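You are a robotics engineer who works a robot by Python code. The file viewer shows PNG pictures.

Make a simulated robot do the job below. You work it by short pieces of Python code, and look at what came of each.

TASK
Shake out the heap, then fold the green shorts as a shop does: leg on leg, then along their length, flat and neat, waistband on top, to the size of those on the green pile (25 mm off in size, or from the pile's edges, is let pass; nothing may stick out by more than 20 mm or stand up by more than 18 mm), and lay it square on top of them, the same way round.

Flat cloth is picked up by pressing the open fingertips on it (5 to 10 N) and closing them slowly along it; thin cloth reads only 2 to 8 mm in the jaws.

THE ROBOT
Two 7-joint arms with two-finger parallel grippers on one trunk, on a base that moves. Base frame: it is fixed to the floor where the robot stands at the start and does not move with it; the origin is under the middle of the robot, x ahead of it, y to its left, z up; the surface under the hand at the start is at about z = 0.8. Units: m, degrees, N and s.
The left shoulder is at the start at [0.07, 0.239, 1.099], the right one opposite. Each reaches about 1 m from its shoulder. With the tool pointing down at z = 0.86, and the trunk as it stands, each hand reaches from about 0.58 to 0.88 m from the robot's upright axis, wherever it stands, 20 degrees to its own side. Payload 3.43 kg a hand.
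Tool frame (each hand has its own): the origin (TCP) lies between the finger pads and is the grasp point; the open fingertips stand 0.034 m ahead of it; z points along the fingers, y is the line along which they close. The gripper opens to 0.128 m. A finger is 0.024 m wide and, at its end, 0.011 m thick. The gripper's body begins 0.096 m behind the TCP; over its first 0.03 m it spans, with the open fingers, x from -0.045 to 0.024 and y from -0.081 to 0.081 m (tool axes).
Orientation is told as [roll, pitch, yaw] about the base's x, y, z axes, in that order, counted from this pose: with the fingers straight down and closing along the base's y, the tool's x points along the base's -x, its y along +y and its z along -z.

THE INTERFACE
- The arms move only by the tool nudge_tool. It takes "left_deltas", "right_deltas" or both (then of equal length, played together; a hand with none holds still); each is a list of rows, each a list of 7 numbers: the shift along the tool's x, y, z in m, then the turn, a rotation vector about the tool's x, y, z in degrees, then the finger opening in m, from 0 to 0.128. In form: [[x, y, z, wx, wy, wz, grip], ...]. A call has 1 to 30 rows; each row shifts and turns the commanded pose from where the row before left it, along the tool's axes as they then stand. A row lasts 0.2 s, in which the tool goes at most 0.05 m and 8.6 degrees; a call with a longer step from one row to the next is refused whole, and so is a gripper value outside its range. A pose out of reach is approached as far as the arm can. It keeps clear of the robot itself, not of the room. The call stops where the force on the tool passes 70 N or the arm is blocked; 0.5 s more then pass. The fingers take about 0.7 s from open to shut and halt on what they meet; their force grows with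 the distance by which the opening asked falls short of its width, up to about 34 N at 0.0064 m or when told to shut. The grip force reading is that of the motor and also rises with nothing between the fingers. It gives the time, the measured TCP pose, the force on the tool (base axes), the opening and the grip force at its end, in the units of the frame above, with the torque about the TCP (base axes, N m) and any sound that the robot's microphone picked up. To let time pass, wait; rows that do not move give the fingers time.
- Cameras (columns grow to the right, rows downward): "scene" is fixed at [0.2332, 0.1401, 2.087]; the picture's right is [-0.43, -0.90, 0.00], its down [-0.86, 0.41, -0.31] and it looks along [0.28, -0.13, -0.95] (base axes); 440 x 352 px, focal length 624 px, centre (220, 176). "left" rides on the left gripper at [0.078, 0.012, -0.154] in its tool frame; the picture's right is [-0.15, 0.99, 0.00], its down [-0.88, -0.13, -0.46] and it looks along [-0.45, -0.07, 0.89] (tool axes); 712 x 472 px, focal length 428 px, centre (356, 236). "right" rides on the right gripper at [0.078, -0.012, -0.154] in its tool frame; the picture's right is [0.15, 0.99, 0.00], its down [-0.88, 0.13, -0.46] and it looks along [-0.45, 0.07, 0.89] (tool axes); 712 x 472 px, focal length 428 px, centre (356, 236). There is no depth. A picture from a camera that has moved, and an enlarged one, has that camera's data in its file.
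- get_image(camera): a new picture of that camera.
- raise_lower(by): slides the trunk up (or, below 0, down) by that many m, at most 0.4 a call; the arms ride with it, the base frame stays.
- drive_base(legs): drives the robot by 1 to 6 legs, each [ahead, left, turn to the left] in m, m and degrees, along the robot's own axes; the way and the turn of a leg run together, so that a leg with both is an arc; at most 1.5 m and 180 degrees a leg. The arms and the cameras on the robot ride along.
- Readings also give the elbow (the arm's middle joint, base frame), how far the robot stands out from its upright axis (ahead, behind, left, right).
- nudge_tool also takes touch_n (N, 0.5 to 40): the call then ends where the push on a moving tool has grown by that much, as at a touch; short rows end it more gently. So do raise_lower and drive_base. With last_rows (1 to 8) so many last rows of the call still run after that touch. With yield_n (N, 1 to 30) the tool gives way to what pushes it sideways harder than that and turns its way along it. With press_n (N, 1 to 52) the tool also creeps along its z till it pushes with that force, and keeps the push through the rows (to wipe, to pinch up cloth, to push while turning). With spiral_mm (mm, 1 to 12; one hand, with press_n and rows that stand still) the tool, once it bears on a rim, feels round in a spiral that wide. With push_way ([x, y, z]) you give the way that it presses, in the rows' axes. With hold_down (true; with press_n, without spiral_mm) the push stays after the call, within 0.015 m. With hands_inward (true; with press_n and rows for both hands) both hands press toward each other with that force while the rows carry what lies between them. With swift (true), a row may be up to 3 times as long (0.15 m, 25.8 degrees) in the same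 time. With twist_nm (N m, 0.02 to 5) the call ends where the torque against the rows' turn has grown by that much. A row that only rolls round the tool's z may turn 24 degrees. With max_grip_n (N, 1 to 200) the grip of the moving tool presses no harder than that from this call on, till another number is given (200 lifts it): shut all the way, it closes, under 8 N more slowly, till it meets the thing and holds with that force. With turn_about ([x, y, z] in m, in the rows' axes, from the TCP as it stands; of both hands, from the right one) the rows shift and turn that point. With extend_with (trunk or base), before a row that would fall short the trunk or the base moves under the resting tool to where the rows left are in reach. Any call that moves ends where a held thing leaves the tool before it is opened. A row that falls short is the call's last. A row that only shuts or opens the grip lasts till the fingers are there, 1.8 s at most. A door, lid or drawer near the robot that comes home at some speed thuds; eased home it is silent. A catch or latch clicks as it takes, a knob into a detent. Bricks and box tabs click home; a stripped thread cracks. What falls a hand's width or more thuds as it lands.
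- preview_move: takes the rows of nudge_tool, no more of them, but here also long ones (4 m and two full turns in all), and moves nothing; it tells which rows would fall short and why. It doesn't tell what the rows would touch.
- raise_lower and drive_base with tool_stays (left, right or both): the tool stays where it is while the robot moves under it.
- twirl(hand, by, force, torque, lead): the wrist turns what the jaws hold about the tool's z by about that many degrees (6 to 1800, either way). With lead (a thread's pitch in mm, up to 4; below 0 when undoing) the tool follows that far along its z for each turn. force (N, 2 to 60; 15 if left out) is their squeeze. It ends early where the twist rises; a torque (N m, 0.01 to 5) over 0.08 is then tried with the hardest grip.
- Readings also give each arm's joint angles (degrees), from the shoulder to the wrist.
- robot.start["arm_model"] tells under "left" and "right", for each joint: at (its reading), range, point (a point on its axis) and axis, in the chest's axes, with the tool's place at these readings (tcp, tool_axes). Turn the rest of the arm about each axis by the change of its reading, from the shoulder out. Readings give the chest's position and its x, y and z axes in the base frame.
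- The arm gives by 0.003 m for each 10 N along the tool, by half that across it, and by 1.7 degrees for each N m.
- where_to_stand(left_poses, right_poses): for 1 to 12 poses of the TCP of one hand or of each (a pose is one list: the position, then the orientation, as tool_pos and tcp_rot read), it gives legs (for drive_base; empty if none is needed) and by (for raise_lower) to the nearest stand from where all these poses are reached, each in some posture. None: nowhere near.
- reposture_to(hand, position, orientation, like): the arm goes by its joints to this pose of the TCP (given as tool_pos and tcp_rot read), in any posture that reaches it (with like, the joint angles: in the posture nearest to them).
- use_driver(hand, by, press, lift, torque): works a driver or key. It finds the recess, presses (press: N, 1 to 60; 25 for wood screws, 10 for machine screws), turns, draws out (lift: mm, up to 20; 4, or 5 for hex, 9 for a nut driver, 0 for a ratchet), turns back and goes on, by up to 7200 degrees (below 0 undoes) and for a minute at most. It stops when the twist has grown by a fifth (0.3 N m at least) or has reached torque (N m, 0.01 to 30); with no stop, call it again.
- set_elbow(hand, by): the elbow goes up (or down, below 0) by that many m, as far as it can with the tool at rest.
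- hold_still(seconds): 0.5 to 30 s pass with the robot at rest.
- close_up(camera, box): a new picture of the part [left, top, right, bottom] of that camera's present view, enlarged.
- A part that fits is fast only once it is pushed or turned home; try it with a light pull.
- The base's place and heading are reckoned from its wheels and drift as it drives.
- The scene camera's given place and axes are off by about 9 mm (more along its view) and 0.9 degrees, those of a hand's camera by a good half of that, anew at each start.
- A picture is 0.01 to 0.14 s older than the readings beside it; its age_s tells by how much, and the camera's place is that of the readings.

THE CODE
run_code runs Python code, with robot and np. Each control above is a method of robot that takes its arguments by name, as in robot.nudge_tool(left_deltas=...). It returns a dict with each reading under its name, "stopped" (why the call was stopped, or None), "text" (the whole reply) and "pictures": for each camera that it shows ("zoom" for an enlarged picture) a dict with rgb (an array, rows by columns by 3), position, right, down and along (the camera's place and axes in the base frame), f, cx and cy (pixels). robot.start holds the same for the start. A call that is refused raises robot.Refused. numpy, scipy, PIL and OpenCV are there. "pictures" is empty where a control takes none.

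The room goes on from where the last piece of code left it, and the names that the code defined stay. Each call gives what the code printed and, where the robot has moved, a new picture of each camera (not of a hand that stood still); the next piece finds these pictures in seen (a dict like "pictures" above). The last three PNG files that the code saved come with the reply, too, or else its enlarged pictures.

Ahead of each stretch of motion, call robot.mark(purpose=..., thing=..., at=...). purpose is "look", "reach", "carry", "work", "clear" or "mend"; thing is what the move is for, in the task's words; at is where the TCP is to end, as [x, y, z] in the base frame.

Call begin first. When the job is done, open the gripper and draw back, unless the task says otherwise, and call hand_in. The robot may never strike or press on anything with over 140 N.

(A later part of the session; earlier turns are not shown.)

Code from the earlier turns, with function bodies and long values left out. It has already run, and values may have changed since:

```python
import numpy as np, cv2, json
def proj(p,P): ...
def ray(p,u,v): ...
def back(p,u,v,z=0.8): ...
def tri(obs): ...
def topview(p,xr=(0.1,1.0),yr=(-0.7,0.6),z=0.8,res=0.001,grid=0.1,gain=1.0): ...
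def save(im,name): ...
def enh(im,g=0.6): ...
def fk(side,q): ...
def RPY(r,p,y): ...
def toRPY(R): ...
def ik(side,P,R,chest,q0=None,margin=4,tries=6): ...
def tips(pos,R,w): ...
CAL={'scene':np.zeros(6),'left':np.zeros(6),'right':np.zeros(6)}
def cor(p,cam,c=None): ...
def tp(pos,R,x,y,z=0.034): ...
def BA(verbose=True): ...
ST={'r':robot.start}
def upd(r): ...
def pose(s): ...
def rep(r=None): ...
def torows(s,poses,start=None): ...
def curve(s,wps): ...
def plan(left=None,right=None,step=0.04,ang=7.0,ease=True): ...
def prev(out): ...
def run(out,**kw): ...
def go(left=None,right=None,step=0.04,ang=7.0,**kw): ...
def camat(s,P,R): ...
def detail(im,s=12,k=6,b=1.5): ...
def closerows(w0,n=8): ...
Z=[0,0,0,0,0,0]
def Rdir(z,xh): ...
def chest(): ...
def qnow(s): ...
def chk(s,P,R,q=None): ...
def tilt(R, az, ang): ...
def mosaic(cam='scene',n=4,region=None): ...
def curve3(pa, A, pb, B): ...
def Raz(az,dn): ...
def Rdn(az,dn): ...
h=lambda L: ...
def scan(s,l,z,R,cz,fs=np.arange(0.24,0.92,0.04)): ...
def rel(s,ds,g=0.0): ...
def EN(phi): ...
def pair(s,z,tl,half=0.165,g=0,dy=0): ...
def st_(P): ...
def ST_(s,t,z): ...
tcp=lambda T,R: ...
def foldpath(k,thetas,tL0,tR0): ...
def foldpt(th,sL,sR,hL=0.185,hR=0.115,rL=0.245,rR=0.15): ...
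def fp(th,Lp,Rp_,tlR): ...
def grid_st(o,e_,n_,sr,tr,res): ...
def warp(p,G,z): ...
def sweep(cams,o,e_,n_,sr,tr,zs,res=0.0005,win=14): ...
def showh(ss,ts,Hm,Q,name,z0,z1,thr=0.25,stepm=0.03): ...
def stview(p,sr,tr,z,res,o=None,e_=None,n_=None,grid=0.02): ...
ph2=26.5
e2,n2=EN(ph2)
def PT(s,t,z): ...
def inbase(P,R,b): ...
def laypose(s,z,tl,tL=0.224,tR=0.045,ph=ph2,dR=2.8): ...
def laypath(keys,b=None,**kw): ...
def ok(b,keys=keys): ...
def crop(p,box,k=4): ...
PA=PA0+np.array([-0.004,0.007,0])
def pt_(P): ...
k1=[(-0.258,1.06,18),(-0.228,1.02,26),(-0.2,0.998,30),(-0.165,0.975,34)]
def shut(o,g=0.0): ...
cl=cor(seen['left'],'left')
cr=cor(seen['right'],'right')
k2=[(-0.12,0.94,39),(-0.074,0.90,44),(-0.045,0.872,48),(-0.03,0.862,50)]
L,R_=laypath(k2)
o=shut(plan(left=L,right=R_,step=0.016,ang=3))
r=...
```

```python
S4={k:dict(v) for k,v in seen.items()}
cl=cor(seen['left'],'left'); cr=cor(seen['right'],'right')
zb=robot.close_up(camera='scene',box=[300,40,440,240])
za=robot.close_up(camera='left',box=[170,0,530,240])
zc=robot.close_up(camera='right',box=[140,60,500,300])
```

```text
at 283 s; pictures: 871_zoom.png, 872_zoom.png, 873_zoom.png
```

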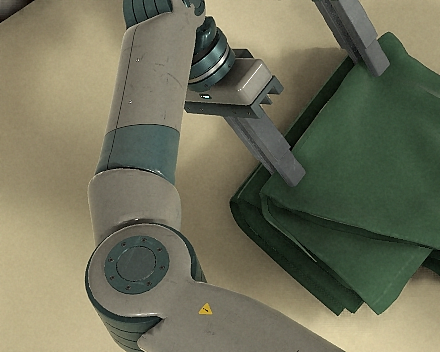

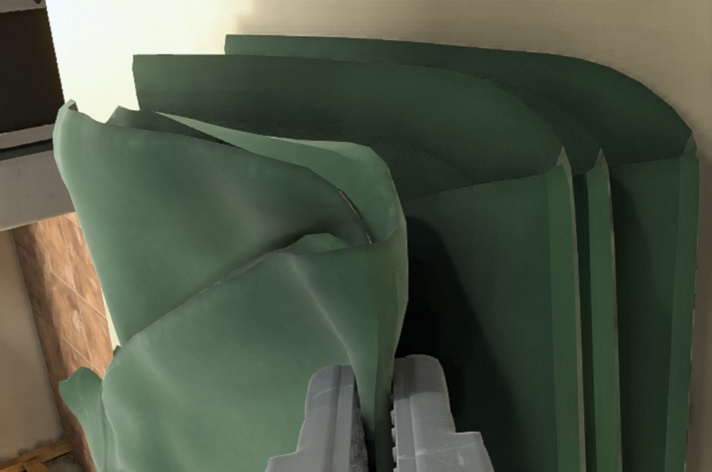

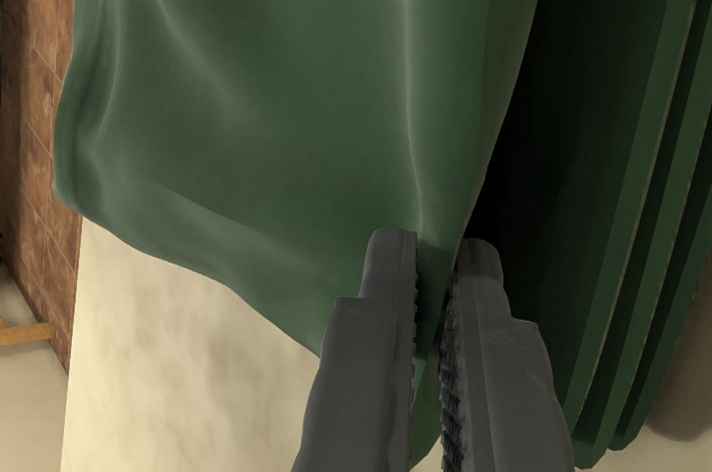

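```python
ZS=cor(zb['pictures']['zoom'],'scene') if 'scene' in CAL else zb['pictures']['zoom']; ZL=cor(za['pictures']['zoom'],'left'); ZR=cor(zc['pictures']['zoom'],'right')
zs2=robot.close_up(camera='scene',box=[310,125,440,229]); ZS2=cor(zs2['pictures']['zoom'],'scene')
zs3=robot.close_up(camera='scene',box=[350,45,440,117]); ZS3=cor(zs3['pictures']['zoom'],'scene')
for s in('left','right'):
    p,R=pose(s); T=p+0.034*R[:,2]; print(s,'tip in scene zoom',proj(ZS,T),proj(ZS2,T),proj(ZS3,T))
for nm,obs in {'myhem':[(ZL,68,101),(ZS,383,315)],'pile h3':[(ZL,226,36),(ZS,338,316)],'pile h2':[(ZL,133,56),(ZS,353,313)]}.items():
    P,res=tri(obs); print(nm,pt_(P),res)
for nm,c,q in (('top fold L',ZL,(563,148)),('2nd',ZL,(601,148)),('3rd',ZL,(692,135)),('top fold R',ZR,(578,468)),('2nd R',ZR,(615,450)),('my foldL',ZL,(405,240)),('my waistL',ZL,(62,385)),('my waistR',ZR,(54,192))):
    print(nm,[pt_(back(c,*q,z)) for z in (0.81,0.825,0.84,0.855,0.87)])
```

```text
left tip in scene zoom [286.34629004 183.873095  ] [144.53075109  65.81671287] [ 13.13024718 486.16084339]
right tip in scene zoom [369.46935379  74.57919768] [ 304.3839607 -144.3653893] [244.02428399 182.5711053 ]
myhem [-0.2064  0.2902  0.8511] [array([-1.6, 17.4]), array([-3.6,  3.7])]
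pile h3 [-0.1694  0.3038  0.8033] [array([-2.3, 12.8]), array([-2.7,  2.3])]
pile h2 [-0.1792  0.3019  0.8347] [array([-1.9, 14.7]), array([-3. ,  2.7])]
top fold L [array([-0.018 ,  0.2723,  0.81  ]), array([-0.0058,  0.2752,  0.825 ]), array([0.0064, 0.2781, 0.84  ]), array([0.0186, 0.281 , 0.855 ]), array([0.0308, 0.2839, 0.87  ])]
2nd [array([-0.0075,  0.2724,  0.81  ]), array([0.0038, 0.2752, 0.825 ]), array([0.015 , 0.2781, 0.84  ]), array([0.0262, 0.281 , 0.855 ]), array([0.0375, 0.2839, 0.87  ])]
3rd [array([0.0145, 0.2749, 0.81  ]), array([0.0237, 0.2775, 0.825 ]), array([0.0329, 0.2802, 0.84  ]), array([0.0421, 0.2828, 0.855 ]), array([0.0513, 0.2855, 0.87  ])]
top fold R [array([-0.0093, -0.0141,  0.81  ]), array([ 3.00e-04, -3.80e-03,  8.25e-01]), array([0.0099, 0.0065, 0.84  ]), array([0.0196, 0.0168, 0.855 ]), array([0.0292, 0.0271, 0.87  ])]
2nd R [array([ 0.0011, -0.0018,  0.81  ]), array([0.0099, 0.0076, 0.825 ]), array([0.0188, 0.0169, 0.84  ]), array([0.0276, 0.0262, 0.855 ]), array([0.0364, 0.0356, 0.87  ])]
my foldL [array([-0.0777,  0.2464,  0.81  ]), array([-0.06  ,  0.2516,  0.825 ]), array([-0.0423,  0.2569,  0.84  ]), array([-0.0246,  0.2622,  0.855 ]), array([-0.0068,  0.2675,  0.87  ])]
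my waistL [array([-0.4671,  0.1129,  0.81  ]), array([-0.4134,  0.1305,  0.825 ]), array([-0.3598,  0.1481,  0.84  ]), array([-0.3061,  0.1657,  0.855 ]), array([-0.2524,  0.1833,  0.87  ])]
my waistR [array([-0.4647, -0.0607,  0.81  ]), array([-0.4192, -0.0467,  0.825 ]), array([-0.3736, -0.0327,  0.84  ]), array([-0.328 , -0.0188,  0.855 ]), array([-0.2824, -0.0048,  0.87  ])]
at 283 s; pictures: 874_zoom.png, 875_zoom.png
```

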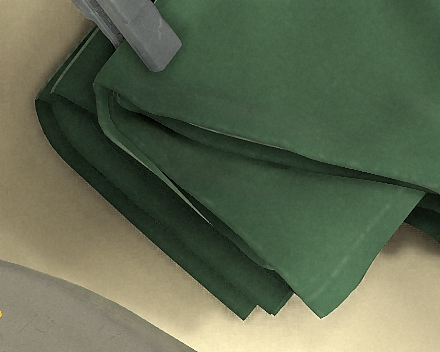

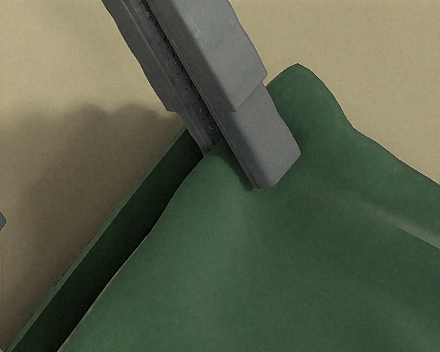

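```python
from scipy.optimize import least_squares
def tipcorner(s,sx,sy):
    p,R=pose(s); w=ST['r'][s+'_grip_width']
    return p+R@np.array([sx,sy*(w/2+0.011),0.034])
for s,c in (('left',ZS2),('right',ZS3)):
    print(s,[np.round(proj(c,tipcorner(s,sx,sy))) for sx in(-0.012,0.012) for sy in(-1,1)])
def sh(c,d):
    q=dict(c); q['position']=c['position']+np.array(d); return q
# observed upper finger end corners
obs=[(ZS2,'left',(181,47),(160,72)),(ZS3,'right',(300,152),(270,188))]
def f(d):
    o=[]
    for c,s,a,b in obs:
        m=(np.array(a)+np.array(b))/2
        o+=list((proj(sh(c,[d[0],d[1],0]),tipcorner(s,0,-1))-m)/c['f']*1.22)
    return np.array(o)
sol=least_squares(f,[0,0]); print(sol.x,sol.fun)
DS=np.r_[sol.x,0]
for nm,c,q,z in (('my fold R',ZS3,(297,65),0.865),('my edge R',ZS3,(352,128),0.86),('my edge R2',ZS3,(439,183),0.855),('my fold L',ZS2,(95,88),0.86),('my fold L2',ZS2,(105,135),0.85),('myhem',ZS2,(322,318),0.85),('myhem2',ZS2,(425,192),0.855),('low hem',ZS2,(275,270),0.85),('pile top fold L',ZS2,(52,93),0.835),('pile fold',ZS3,(100,228),0.835),('h3',ZS2,(245,320),0.805),('h2',ZS2,(277,315),0.825),('h1',ZS2,(293,296),0.835)):
    print(nm,pt_(back(sh(c,DS),*q,z)))
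for nm,obs_ in {'myhem':[(ZL,68,101),(sh(ZS2,DS),322,318)],'pile h3':[(ZL,226,36),(sh(ZS2,DS),245,320)],'pile h2':[(ZL,133,56),(sh(ZS2,DS),277,315)],'top fold L':[(ZL,563,148),(sh(ZS2,DS),52,93)],'lowhem':[(ZL,118,106),(sh(ZS2,DS),275,270)],'myfoldL':[(ZL,402,235),(sh(ZS2,DS),95,88)]}.items():
    P,res=tri(obs_); print(nm,pt_(P),res)
```

```text
left [array([172.,  54.]), array([139.,  49.]), array([150.,  83.]), array([117.,  78.])]
right [array([286., 165.]), array([234., 163.]), array([254., 202.]), array([203., 200.])]
[-0.002515    0.00858189] [ 0.00042632 -0.00028259 -0.00044046  0.00031295]
my fold R [-0.0164 -0.0067  0.865 ]
my edge R [-0.0519  0.0014  0.86  ]
my edge R2 [-0.0963 -0.0024  0.855 ]
my fold L [-0.0135  0.2627  0.86  ]
my fold L2 [-0.035  0.28   0.85 ]
myhem [-0.2019  0.2954  0.85  ]
myhem2 [-0.208   0.1934  0.855 ]
low hem [-0.1637  0.2878  0.85  ]
pile top fold L [0.0074 0.2717 0.835 ]
pile fold [0.0108 0.0964 0.835 ]
h3 [-0.1692  0.3086  0.805 ]
h2 [-0.1816  0.3011  0.825 ]
h1 [-0.182  0.289  0.835]
myhem [-0.2018  0.2956  0.8505] [array([-0. ,  0.2]), array([-0.1,  0.1])]
pile h3 [-0.1694  0.3075  0.8014] [array([-0.1,  0.4]), array([-0.2,  0.1])]
pile h2 [-0.1808  0.3051  0.8325] [array([-0.5,  3.6]), array([-1.4,  1.3])]
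top fold L [0.0072 0.2766 0.8421] [array([-3.7, 11. ]), array([-2.4,  2.2])]
lowhem [-0.1633  0.2905  0.8506] [array([-0.9,  7.7]), array([-2.8,  2.8])]
myfoldL [-0.0138  0.2658  0.8651] [array([-0.9,  4.6]), array([-0.9,  1.2])]
at 283 s; pictures: none, as the robot has not moved
```

```python
for tl in (50,48,46,44):
    L,R_=laypath([(-0.012,0.859,tl)],tL=0.2255,tR=0.046)
    o=shut(plan(left=L,right=R_,step=0.006,ang=2))
    r=prev(o)
    if 'every row' in r['text']: break
print(tl)
if 'every row' in r['text']:
    r=run(o)
    for s in('left','right'):
        p,R=pose(s); print(s,pt_(p+0.034*R[:,2]))
    zs2=robot.close_up(camera='scene',box=[300,45,440,229])
```

```text
preview 4 rows: every row is in reach
50
t 284.3 stopped None chest [0.046, -0.4641, 1.2747]
  left [0.564, -0.2834, 0.8815] [-49.7, 0.1, -63.7] F [2.0, -0.2, 2.4] w 0.007 gf 16.4 q [67.4, 15.4, -84.2, 58.3, 113.5, -105.1, -30.3]
  right [0.6449, -0.4443, 0.8806] [-50.3, 1.7, -65.4] F [-3.5, -0.5, 4.4] w 0.008 gf 22.2 q [76.3, -3.2, -116.7, 26.0, -58.0, 114.6, -75.0]
left [-0.0112  0.2247  0.8595]
right [-0.0107  0.046   0.8589]
at 284 s; pictures: scene, right, left, 878_zoom.png
```

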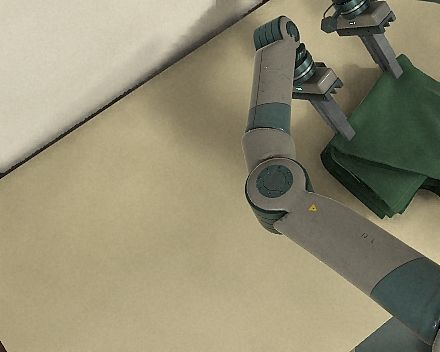

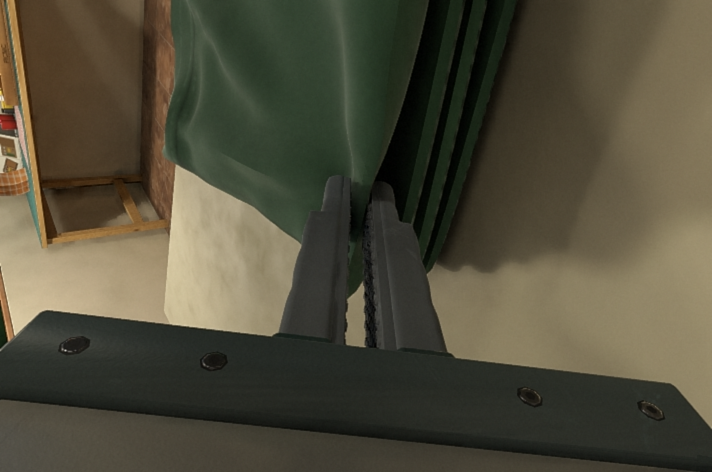

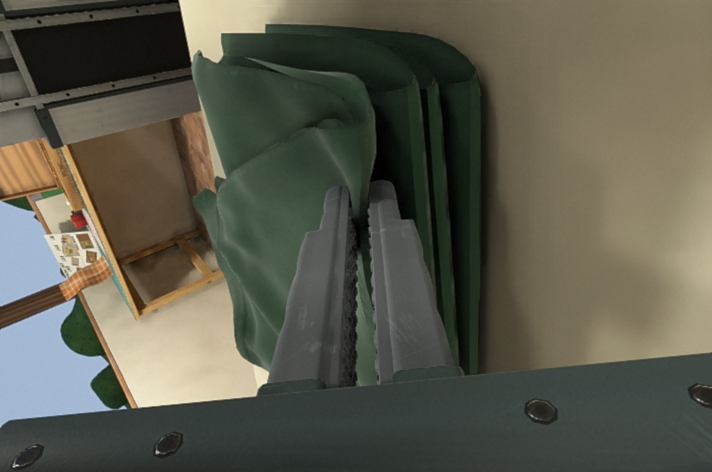

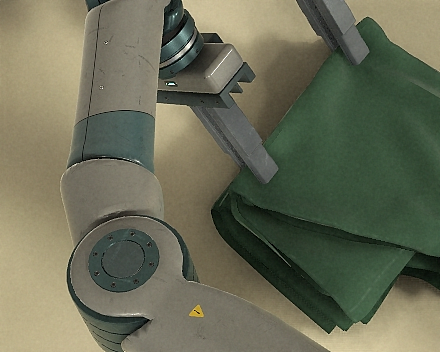

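```python
S5={k:dict(v) for k,v in seen.items()}
def withg(L,gs): return [(p,R,g) for (p,R,_),g in zip(L,gs)]
for ks in ([(-0.001,0.867,50),(0.010,0.876,50),(0.018,0.89,46),(0.0,0.94,32)],
           [(-0.001,0.865,48),(0.010,0.872,46),(0.018,0.885,42),(0.0,0.94,30)],
           [(-0.001,0.863,47),(0.010,0.868,44),(0.018,0.88,40),(0.0,0.94,28)]):
    L,R_=laypath(ks,tL=0.225,tR=0.046)
    r=robot.preview_move(left_deltas=torows('left',withg(L,[0.024]*4)),right_deltas=torows('right',withg(R_,[0.024]*4))); print(r['text'])
```

```text
right hand would fall short: row 2 (row 2: joint 3, 6 at its end (1 is at the shoulder); short by 0.014 m and 0.0 degrees; another posture of the arm reaches the last pose; with extend_with the robot looks for a place from which the rows are in reach)
every row is in reach
every row is in reach
at 284 s; pictures: scene
```

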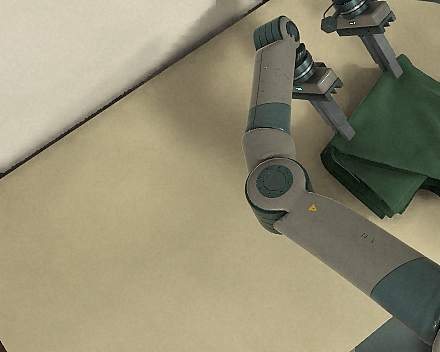

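```python
ks=[(-0.001,0.865,48),(0.010,0.872,46),(0.018,0.886,42),(0.008,0.94,30),(-0.01,1.0,20)]
L,R_=laypath(ks,tL=0.225,tR=0.046)
L2,R2=laypath(ks[-1:],tL=0.25,tR=0.046)
oa=shut(plan(left=L[:3],right=R_[:3],step=0.009,ang=2.5),0.024)
for s in oa: oa[s]=[Z+[0.016],Z+[0.024],Z+[0.024]]+oa[s]
r=prev(oa)
if 'every row' in r['text']:
    robot.mark(purpose="clear",thing="green shorts",at=list((L2[0][0]+R2[0][0])/2))
    r=run(oa)
    ob=shut(plan(left=[L[3],L2[0]],right=R_[3:],step=0.03,ang=6),0.024)
    r=prev(ob)
    if 'every row' in r['text']: r=run(ob)
```

```text
preview 8 rows: every row is in reach
t 288.0 stopped None chest [0.0472, -0.4639, 1.2747]
  left [0.5877, -0.2718, 0.9106] [-42.0, 0.0, -63.4] F [2.7, 1.0, 1.6] w 0.0238 gf 0.0 q [71.0, 17.5, -83.3, 63.2, 110.0, -103.0, -27.3]
  right [0.6671, -0.4343, 0.9103] [-42.0, 2.1, -65.4] F [-0.1, 0.7, 1.1] w 0.024 gf 0.1 q [82.3, 1.9, -114.5, 38.6, -58.1, 107.0, -69.0]
preview 5 rows: every row is in reach
t 290.3 stopped None chest [0.0468, -0.4641, 1.2741]
  left [0.5411, -0.2666, 1.0319] [-20.2, 0.1, -63.4] F [1.8, -0.2, 0.6] w 0.0238 gf 0.0 q [82.5, 29.1, -81.9, 99.8, 104.2, -96.9, -2.8]
  right [0.6316, -0.4506, 1.0329] [-20.0, 2.9, -64.4] F [-0.2, 0.4, 0.1] w 0.024 gf 0.1 q [101.0, 21.4, -110.5, 86.7, -62.0, 86.2, -45.5]
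at 290 s; pictures: scene, right, left
```

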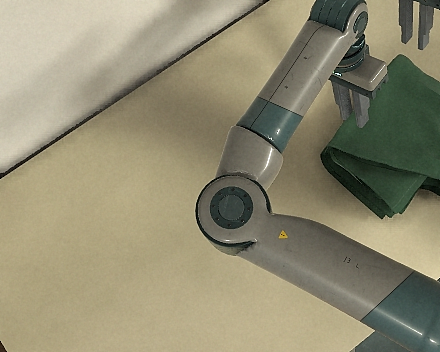

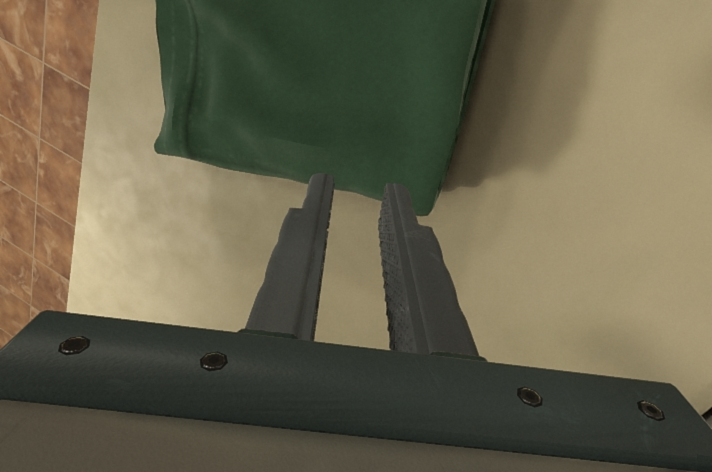

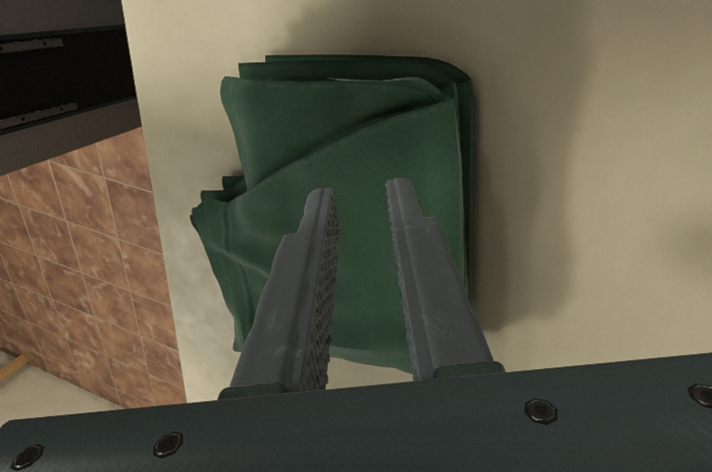

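```python
ML=cor(mosaic('left',4,[170,40,500,390]),'left'); MR=cor(mosaic('right',4,[140,0,510,230]),'right'); MS=sh(cor(mosaic('scene',4,[310,40,440,230]),'scene'),DS)
M6=(ML,MR,MS)
sr=(-0.31,0.04); tr=(-0.05,0.34)
a=stview(ML,sr,tr,0.858,0.0006,PA,e2,n2); b=stview(MR,sr,tr,0.858,0.0006,PA,e2,n2); c=stview(MS,sr,tr,0.858,0.0006,PA,e2,n2)
save(np.hstack([a,b,c]),'st.png')
save(detail(ML['rgb'][160:1560,680:2000],k=1.5),'l.png')
save(detail(MR['rgb'][0:920,560:2040],k=1.5),'r.png')
```

```text
at 290 s; pictures: st.png, l.png, r.png
```

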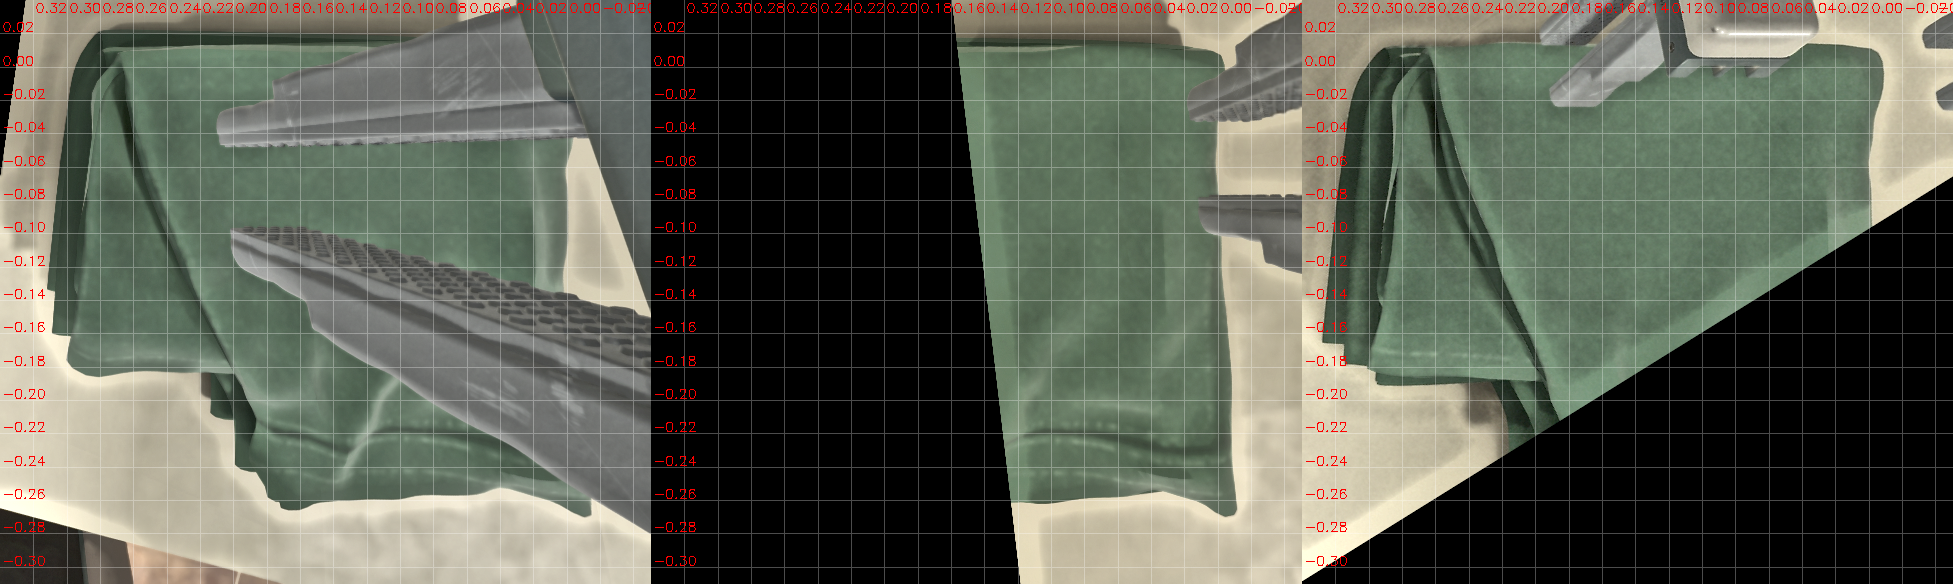

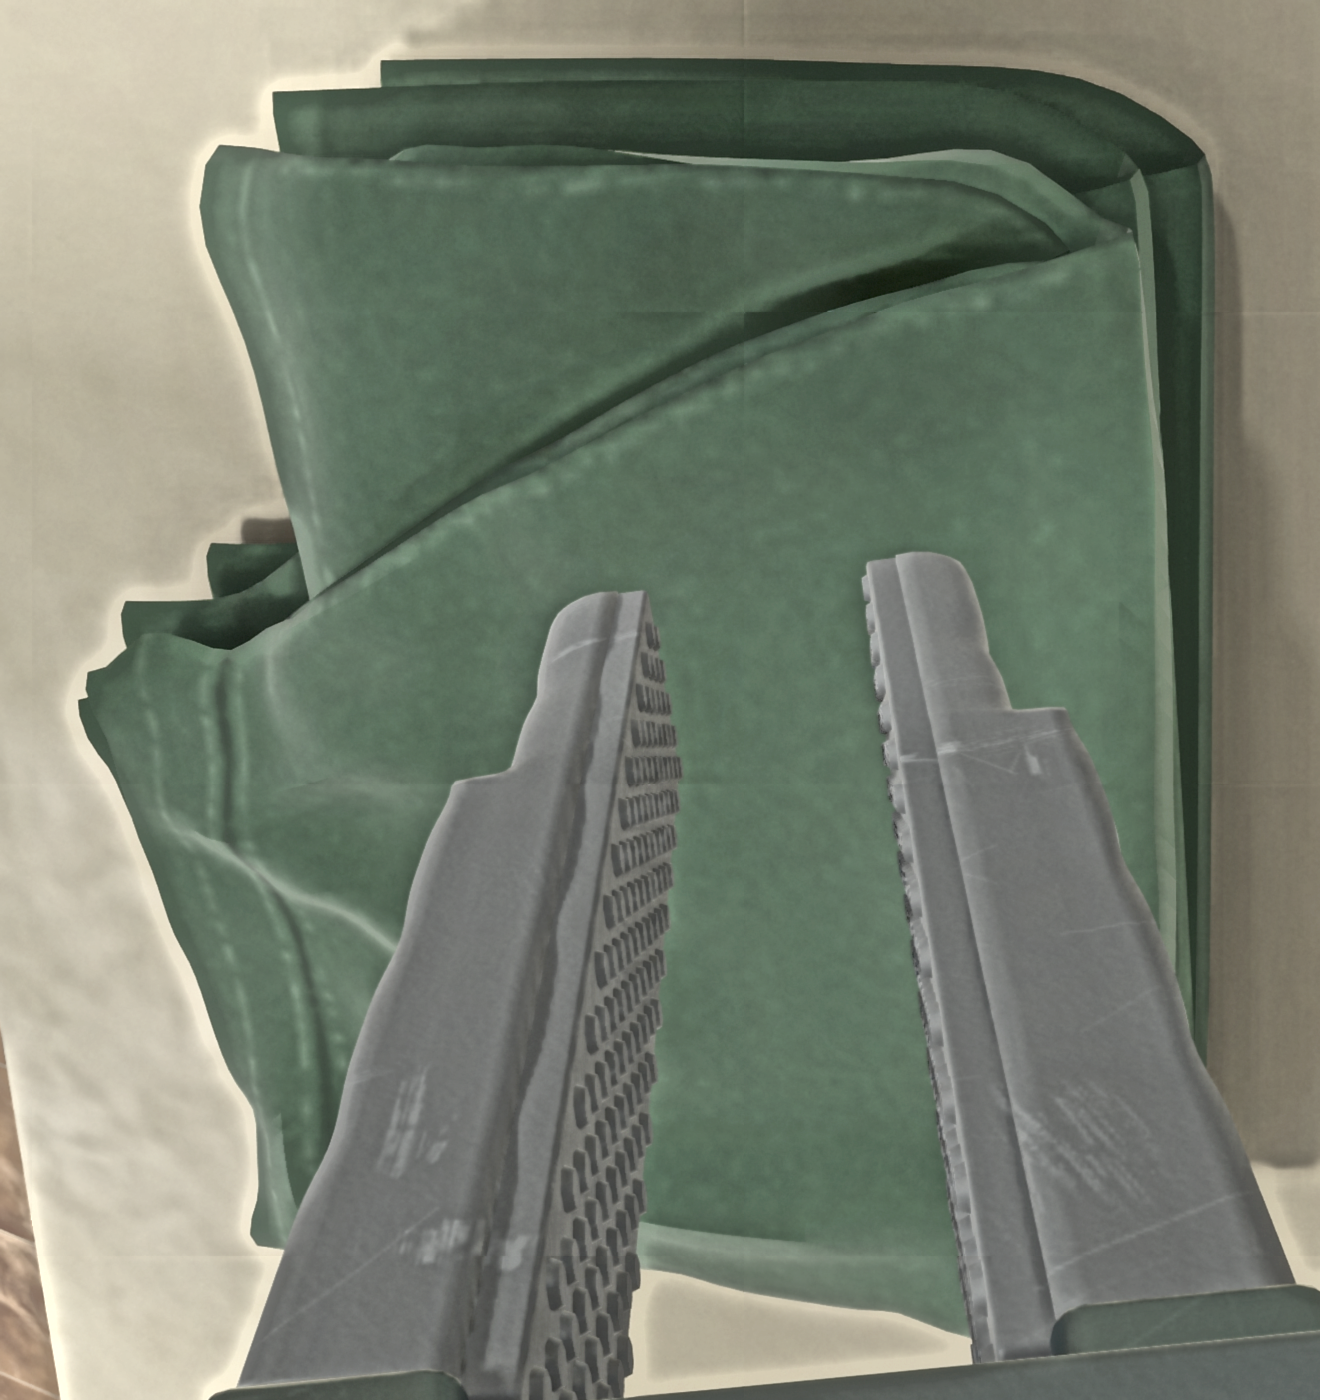

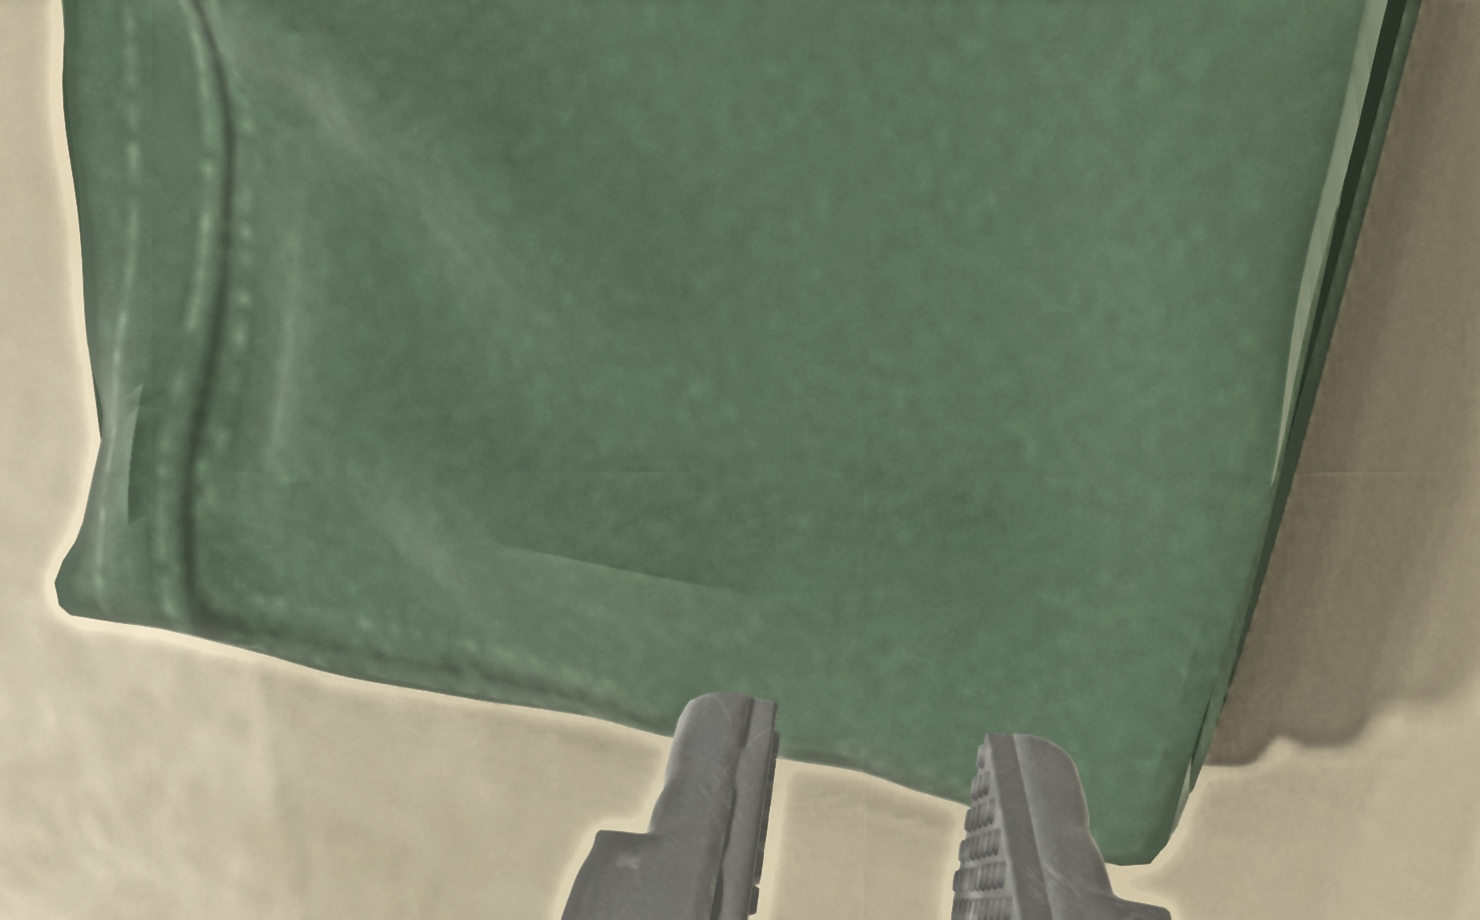

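```python
zs=np.arange(0.825,0.90,0.001)
H1=sweep([ML,MS],PA,e2,n2,sr,tr,zs,res=0.0005,win=16); showh(*H1,'h_ls.png',0.835,0.89,thr=0.25,stepm=0.02)
H2=sweep([ML,MR],PA,e2,n2,sr,tr,zs,res=0.0005,win=16); showh(*H2,'h_lr.png',0.835,0.89,thr=0.25,stepm=0.02)
H3=sweep([MR,MS],PA,e2,n2,sr,tr,zs,res=0.0005,win=16); showh(*H3,'h_rs.png',0.835,0.89,thr=0.25,stepm=0.02)
```

```text
at 290 s; pictures: h_ls.png, h_lr.png, h_rs.png
```

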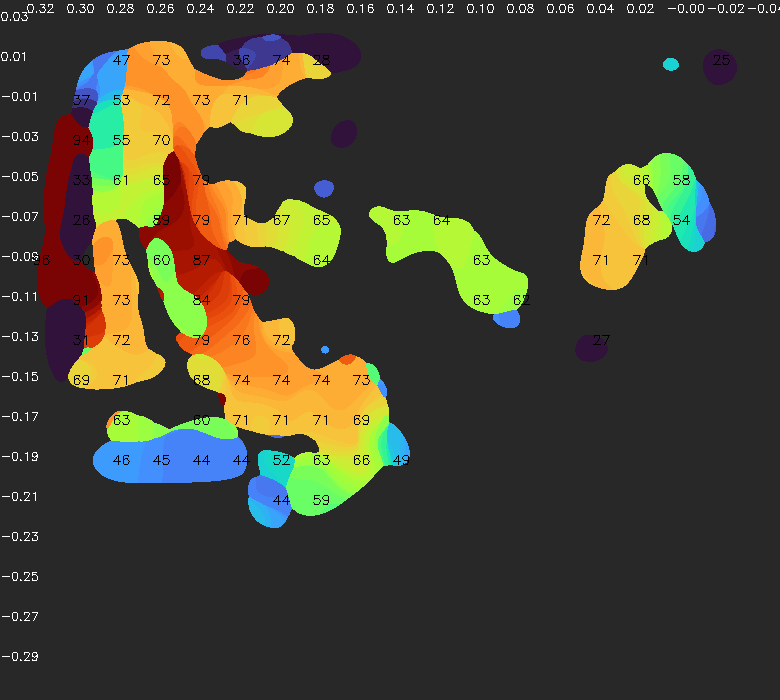

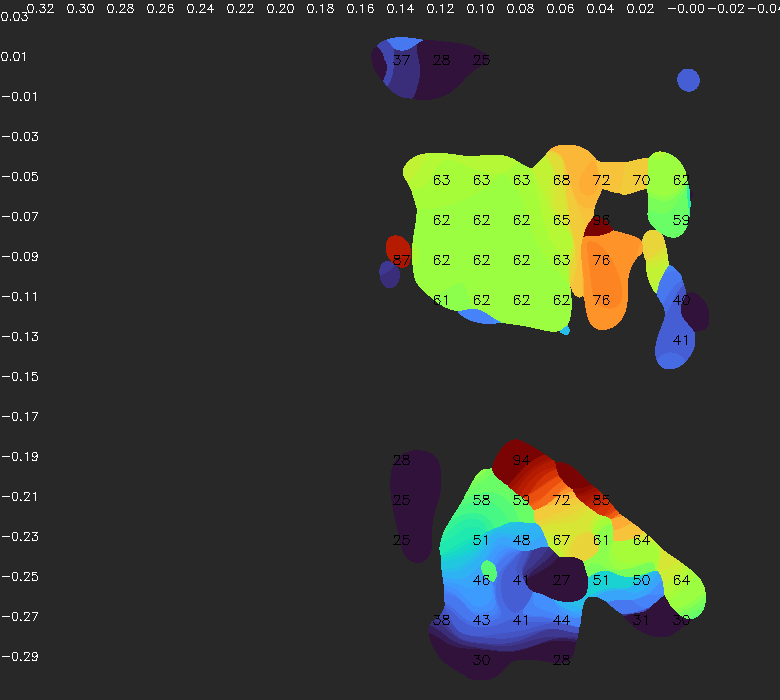

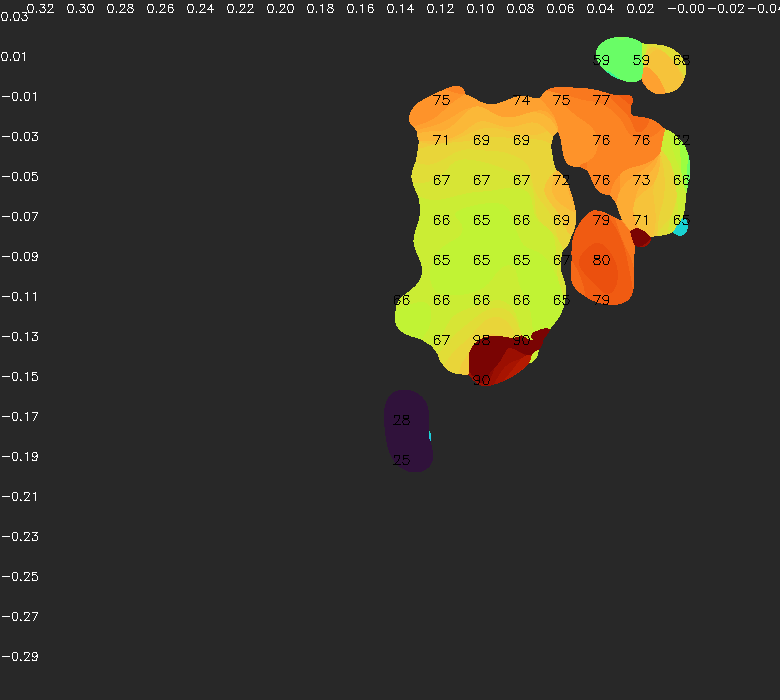

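```python
phE=ph2+15
def lp(s,t,z,tl,g,ph=phE):
    R=tilt(RPY(0,0,ph-90),ph-90,tl); return (tcp(PT(s,t,z),R),R,g)
W=[lp(-0.10,0.27,0.925,48,0.07)]
o=plan(left=W,step=0.03,ang=7)
r=prev(o)
B=ST['r']['robot x, y, heading'] if 'robot x, y, heading' in ST['r'] else None
print(B)
if 'every row' in r['text']:
    robot.mark(purpose="reach",thing="green shorts, raised side edge",at=list(W[0][0]))
    r=run(o)
```

```text
preview 9 rows: left hand would fall short: row 9 (row 9: joint 4 at its end (1 is at the shoulder); short by 0.006 m and 2.0 degrees; the last pose is in reach with the trunk moved by 0.05 m; with extend_with the robot looks for a place from which the rows are in reach)
[0.0406, -0.4628, 11.5]
at 290 s; pictures: scene
```

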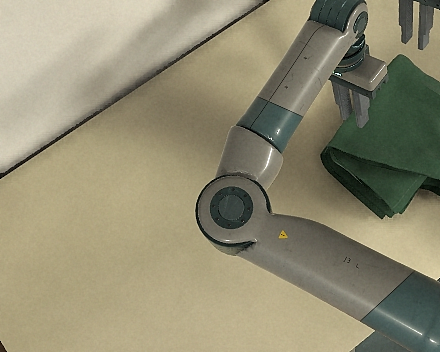

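```python
for ph,tl in ((ph2+5,45),(ph2,45),(ph2-5,45),(ph2,40)):
    W=[lp(-0.10,0.27,0.925,tl,0.07,ph)]
    o=plan(left=W,step=0.03,ang=7)
    r=prev(o)
    if 'every row' in r['text']: break
print(ph,tl)
if 'every row' in r['text']:
    robot.mark(purpose="reach",thing="green shorts, raised side edge",at=list(W[0][0]))
    r=run(o)
```

```text
preview 8 rows: every row is in reach
31.5 45
t 292.4 stopped None chest [0.0453, -0.4635, 1.2741]
  left [0.4284, -0.2725, 0.9488] [0.0, -45.1, -58.5] F [0.4, 5.2, -3.7] w 0.0698 gf 0.1 q [49.4, 59.4, -75.4, 141.0, 52.9, -47.6, 11.4]
  right [0.6318, -0.4501, 1.0323] [-20.0, 2.9, -64.4] F [-0.1, 1.0, 0.9] w 0.024 gf 0.1 q [100.9, 21.3, -110.6, 86.3, -62.0, 86.2, -45.7]
at 292 s; pictures: scene, left
```

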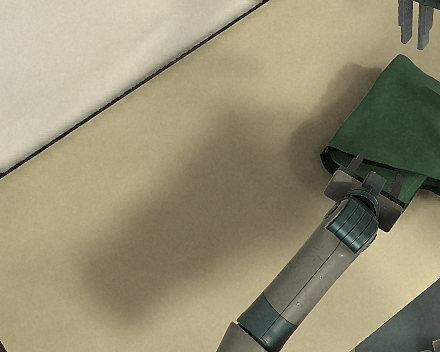

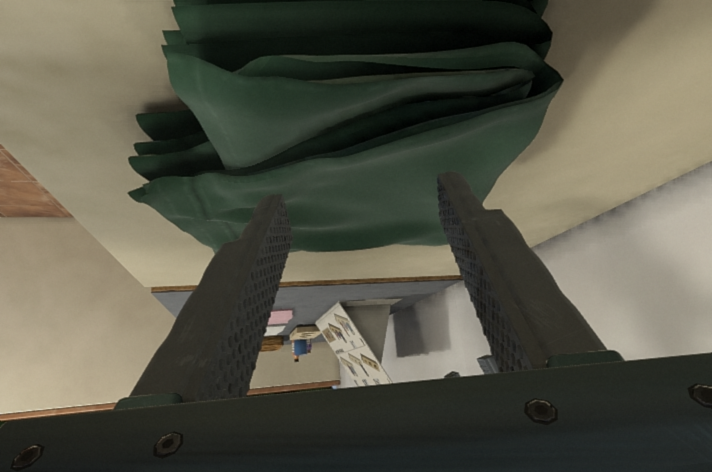

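```python
ML2=cor(mosaic('left',4,[110,0,590,260]),'left')
im=ML2['rgb'][0:1060,460:2320].astype(np.float32)
im=np.clip(255*(im/140.)**0.7,0,255).astype(np.uint8)
save(detail(im[::-1,::-1].copy(),k=1.5),'side.png')
H4=sweep([ML,ML2],PA,e2,n2,(-0.28,0.03),(0.1,0.33),np.arange(0.835,0.90,0.001),res=0.0004,win=14); showh(*H4,'h_ll.png',0.835,0.89,thr=0.25,stepm=0.015)
```

```text
at 292 s; pictures: side.png, h_ll.png
```

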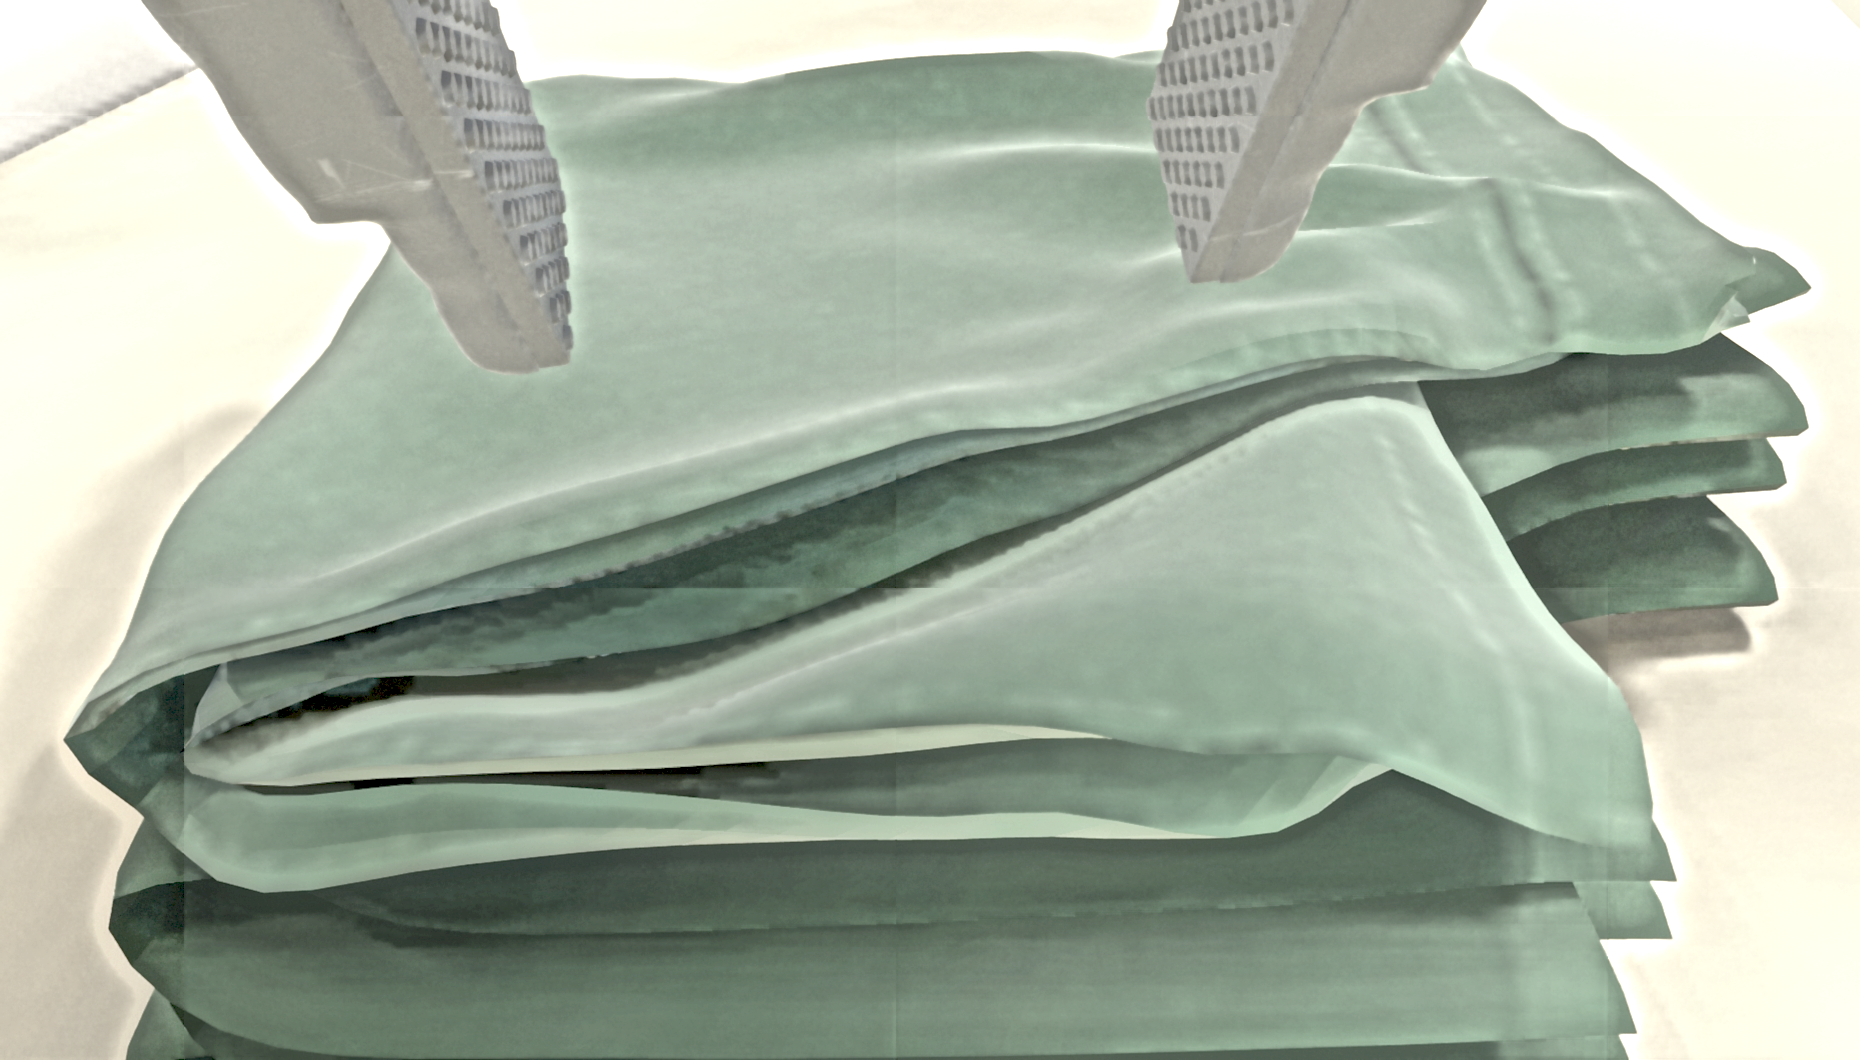

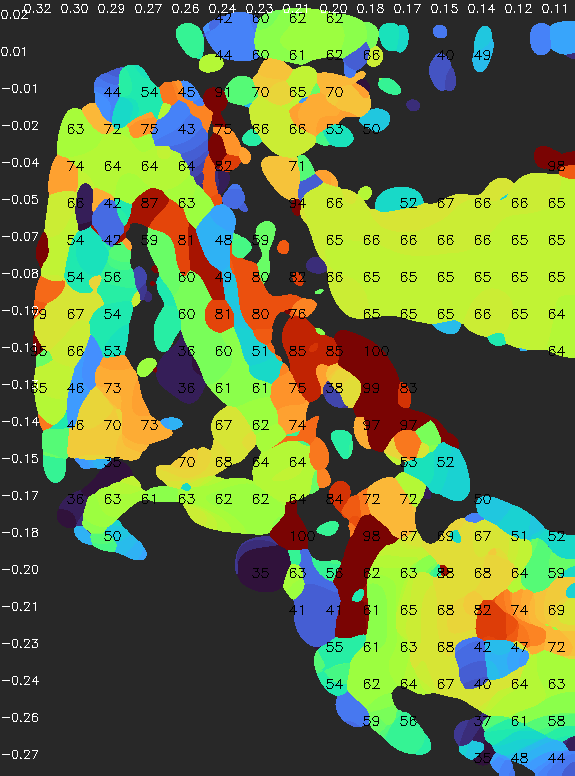

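```python
def u2(x,y): return (2320-1-x,1060-1-y)
def u1(x,y): return (680+x,160+y)
edge1=[u1(*q) for q in [(1130,238),(1060,258),(960,280),(880,302),(800,328),(720,358),(640,395),(560,442),(480,490),(400,545),(330,592),(290,620),(232,650)]]
def hit(c2,q2,c1,poly,off=0.0):
    best=None
    P=np.array(poly,float); D=np.concatenate([np.linspace(P[i],P[i+1],30) for i in range(len(P)-1)])
    for z in np.arange(0.84,0.90,0.0002):
        X=back(c2,*q2,z); p=proj(c1,X+off*n2); d=np.linalg.norm(D-p,axis=1).min()
        if best is None or d<best[0]: best=(d,X)
    return best
print('outer edge')
for q in [(200,650),(300,625),(400,592),(500,560),(620,522),(780,475),(900,440),(1060,422),(1200,385),(1330,357),(1450,372)]:
    d,X=hit(ML2,u2(*q),ML,edge1); print(q,pt_(X),round(d,1))
print('crest (10 mm in)')
for q in [(300,585),(400,548),(500,503),(620,467),(780,420),(900,388),(1060,362),(1200,322)]:
    d,X=hit(ML2,u2(*q),ML,edge1,0.010); print(q,pt_(X),round(d,1))
print('right ridge silhouette at t=0.035')
def att(c,q,t):
    d=ray(c,*q); d=d if np.ndim(d)==1 else d[1]; p=c['position']; k=(t-(p-PA)@n2)/(d@n2); return p+k*d
for q in [(580,76),(720,84),(850,62),(1000,52),(1110,57)]: print(q,pt_(att(ML2,u2(*q),0.035)))
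print(pt_(ML2['position']),pt_(ML['position']))
```

```text
outer edge
(200, 650) [-0.0091  0.2678  0.876 ] 0.5
(300, 625) [-0.0216  0.2658  0.877 ] 1.4
(400, 592) [-0.0343  0.2636  0.879 ] 1.2
(500, 560) [-0.047   0.2608  0.8806] 0.9
(620, 522) [-0.0624  0.2566  0.882 ] 1.1
(780, 475) [-0.0833  0.2487  0.8822] 1.6
(900, 440) [-0.0998  0.2412  0.8816] 1.5
(1060, 422) [-0.1231  0.2302  0.876 ] 0.7
(1200, 385) [-0.1459  0.2181  0.8734] 1.2
(1330, 357) [-0.169   0.2062  0.8698] 0.7
(1450, 372) [-0.1922  0.1942  0.8586] 0.7
crest (10 mm in)
(300, 585) [-0.0187  0.2567  0.8772] 1.3
(400, 548) [-0.0321  0.2545  0.88  ] 0.7
(500, 503) [-0.0456  0.2514  0.8836] 1.1
(620, 467) [-0.0616  0.2473  0.885 ] 0.7
(780, 420) [-0.0832  0.239   0.8854] 0.6
(900, 388) [-0.1003  0.2313  0.8846] 1.5
(1060, 362) [-0.1246  0.2193  0.8802] 1.4
(1200, 322) [-0.1482  0.2069  0.8786] 0.6
right ridge silhouette at t=0.035
(580, 76) [-0.0213  0.035   0.881 ]
(720, 84) [-0.0566  0.035   0.8752]
(850, 62) [-0.0903  0.035   0.8776]
(1000, 52) [-0.1287  0.035   0.8762]
(1110, 57) [-0.1567  0.035   0.8719]
[-0.1075  0.4554  0.9993] [0.0605 0.3278 1.1688]
at 292 s; pictures: none, as the robot has not moved
```

```python
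phE=ph2+15
W=[lp(-0.08,0.236,0.897,30,0.04,phE)]
o=plan(left=W,step=0.02,ang=5)
r=prev(o)
if 'every row' in r['text']:
    r=run(o)
    robot.mark(purpose="work",thing="green shorts, raised side edge",at=list(lp(-0.08,0.236,0.862,30,0.04,phE)[0]))
    rows=rel('left',[[0,0,-0.004]]*11,0.04)
    r=run({'left':rows},touch_n=7)
    p,R=pose('left'); print(pt_(p+0.034*R[:,2]))
```

```text
preview 4 rows: every row is in reach
t 293.5 stopped None chest [0.0462, -0.4643, 1.2741]
  left [0.4631, -0.3037, 0.9264] [0.0, -30.0, -48.5] F [0.1, 3.2, -2.2] w 0.0398 gf 0.1 q [55.4, 43.3, -77.6, 137.5, 49.2, -73.4, 30.0]
  right [0.6319, -0.4507, 1.0322] [-20.0, 2.9, -64.4] F [0.1, 0.3, -0.3] w 0.024 gf 0.1 q [100.9, 21.4, -110.6, 86.5, -62.1, 86.2, -45.6]
t 296.4 stopped stopped in row 11 (left hand): the force on the tool changed by as much as was asked; the commanded pose now lies on the row's line, as far along as the tool got chest [0.0455, -0.4639, 1.274]
  left [0.4627, -0.3034, 0.8906] [0.3, -30.2, -48.7] F [-0.3, 3.2, 0.0] w 0.0398 gf 0.3 q [51.5, 43.4, -79.2, 134.8, 44.5, -70.3, 28.0]
  right [0.6316, -0.4503, 1.0323] [-20.0, 2.9, -64.4] F [-0.6, 0.5, 0.3] w 0.024 gf 0.0 q [100.9, 21.4, -110.5, 86.4, -62.0, 86.2, -45.7]
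[-0.0803  0.2354  0.8612]
at 296 s; pictures: scene, left
```

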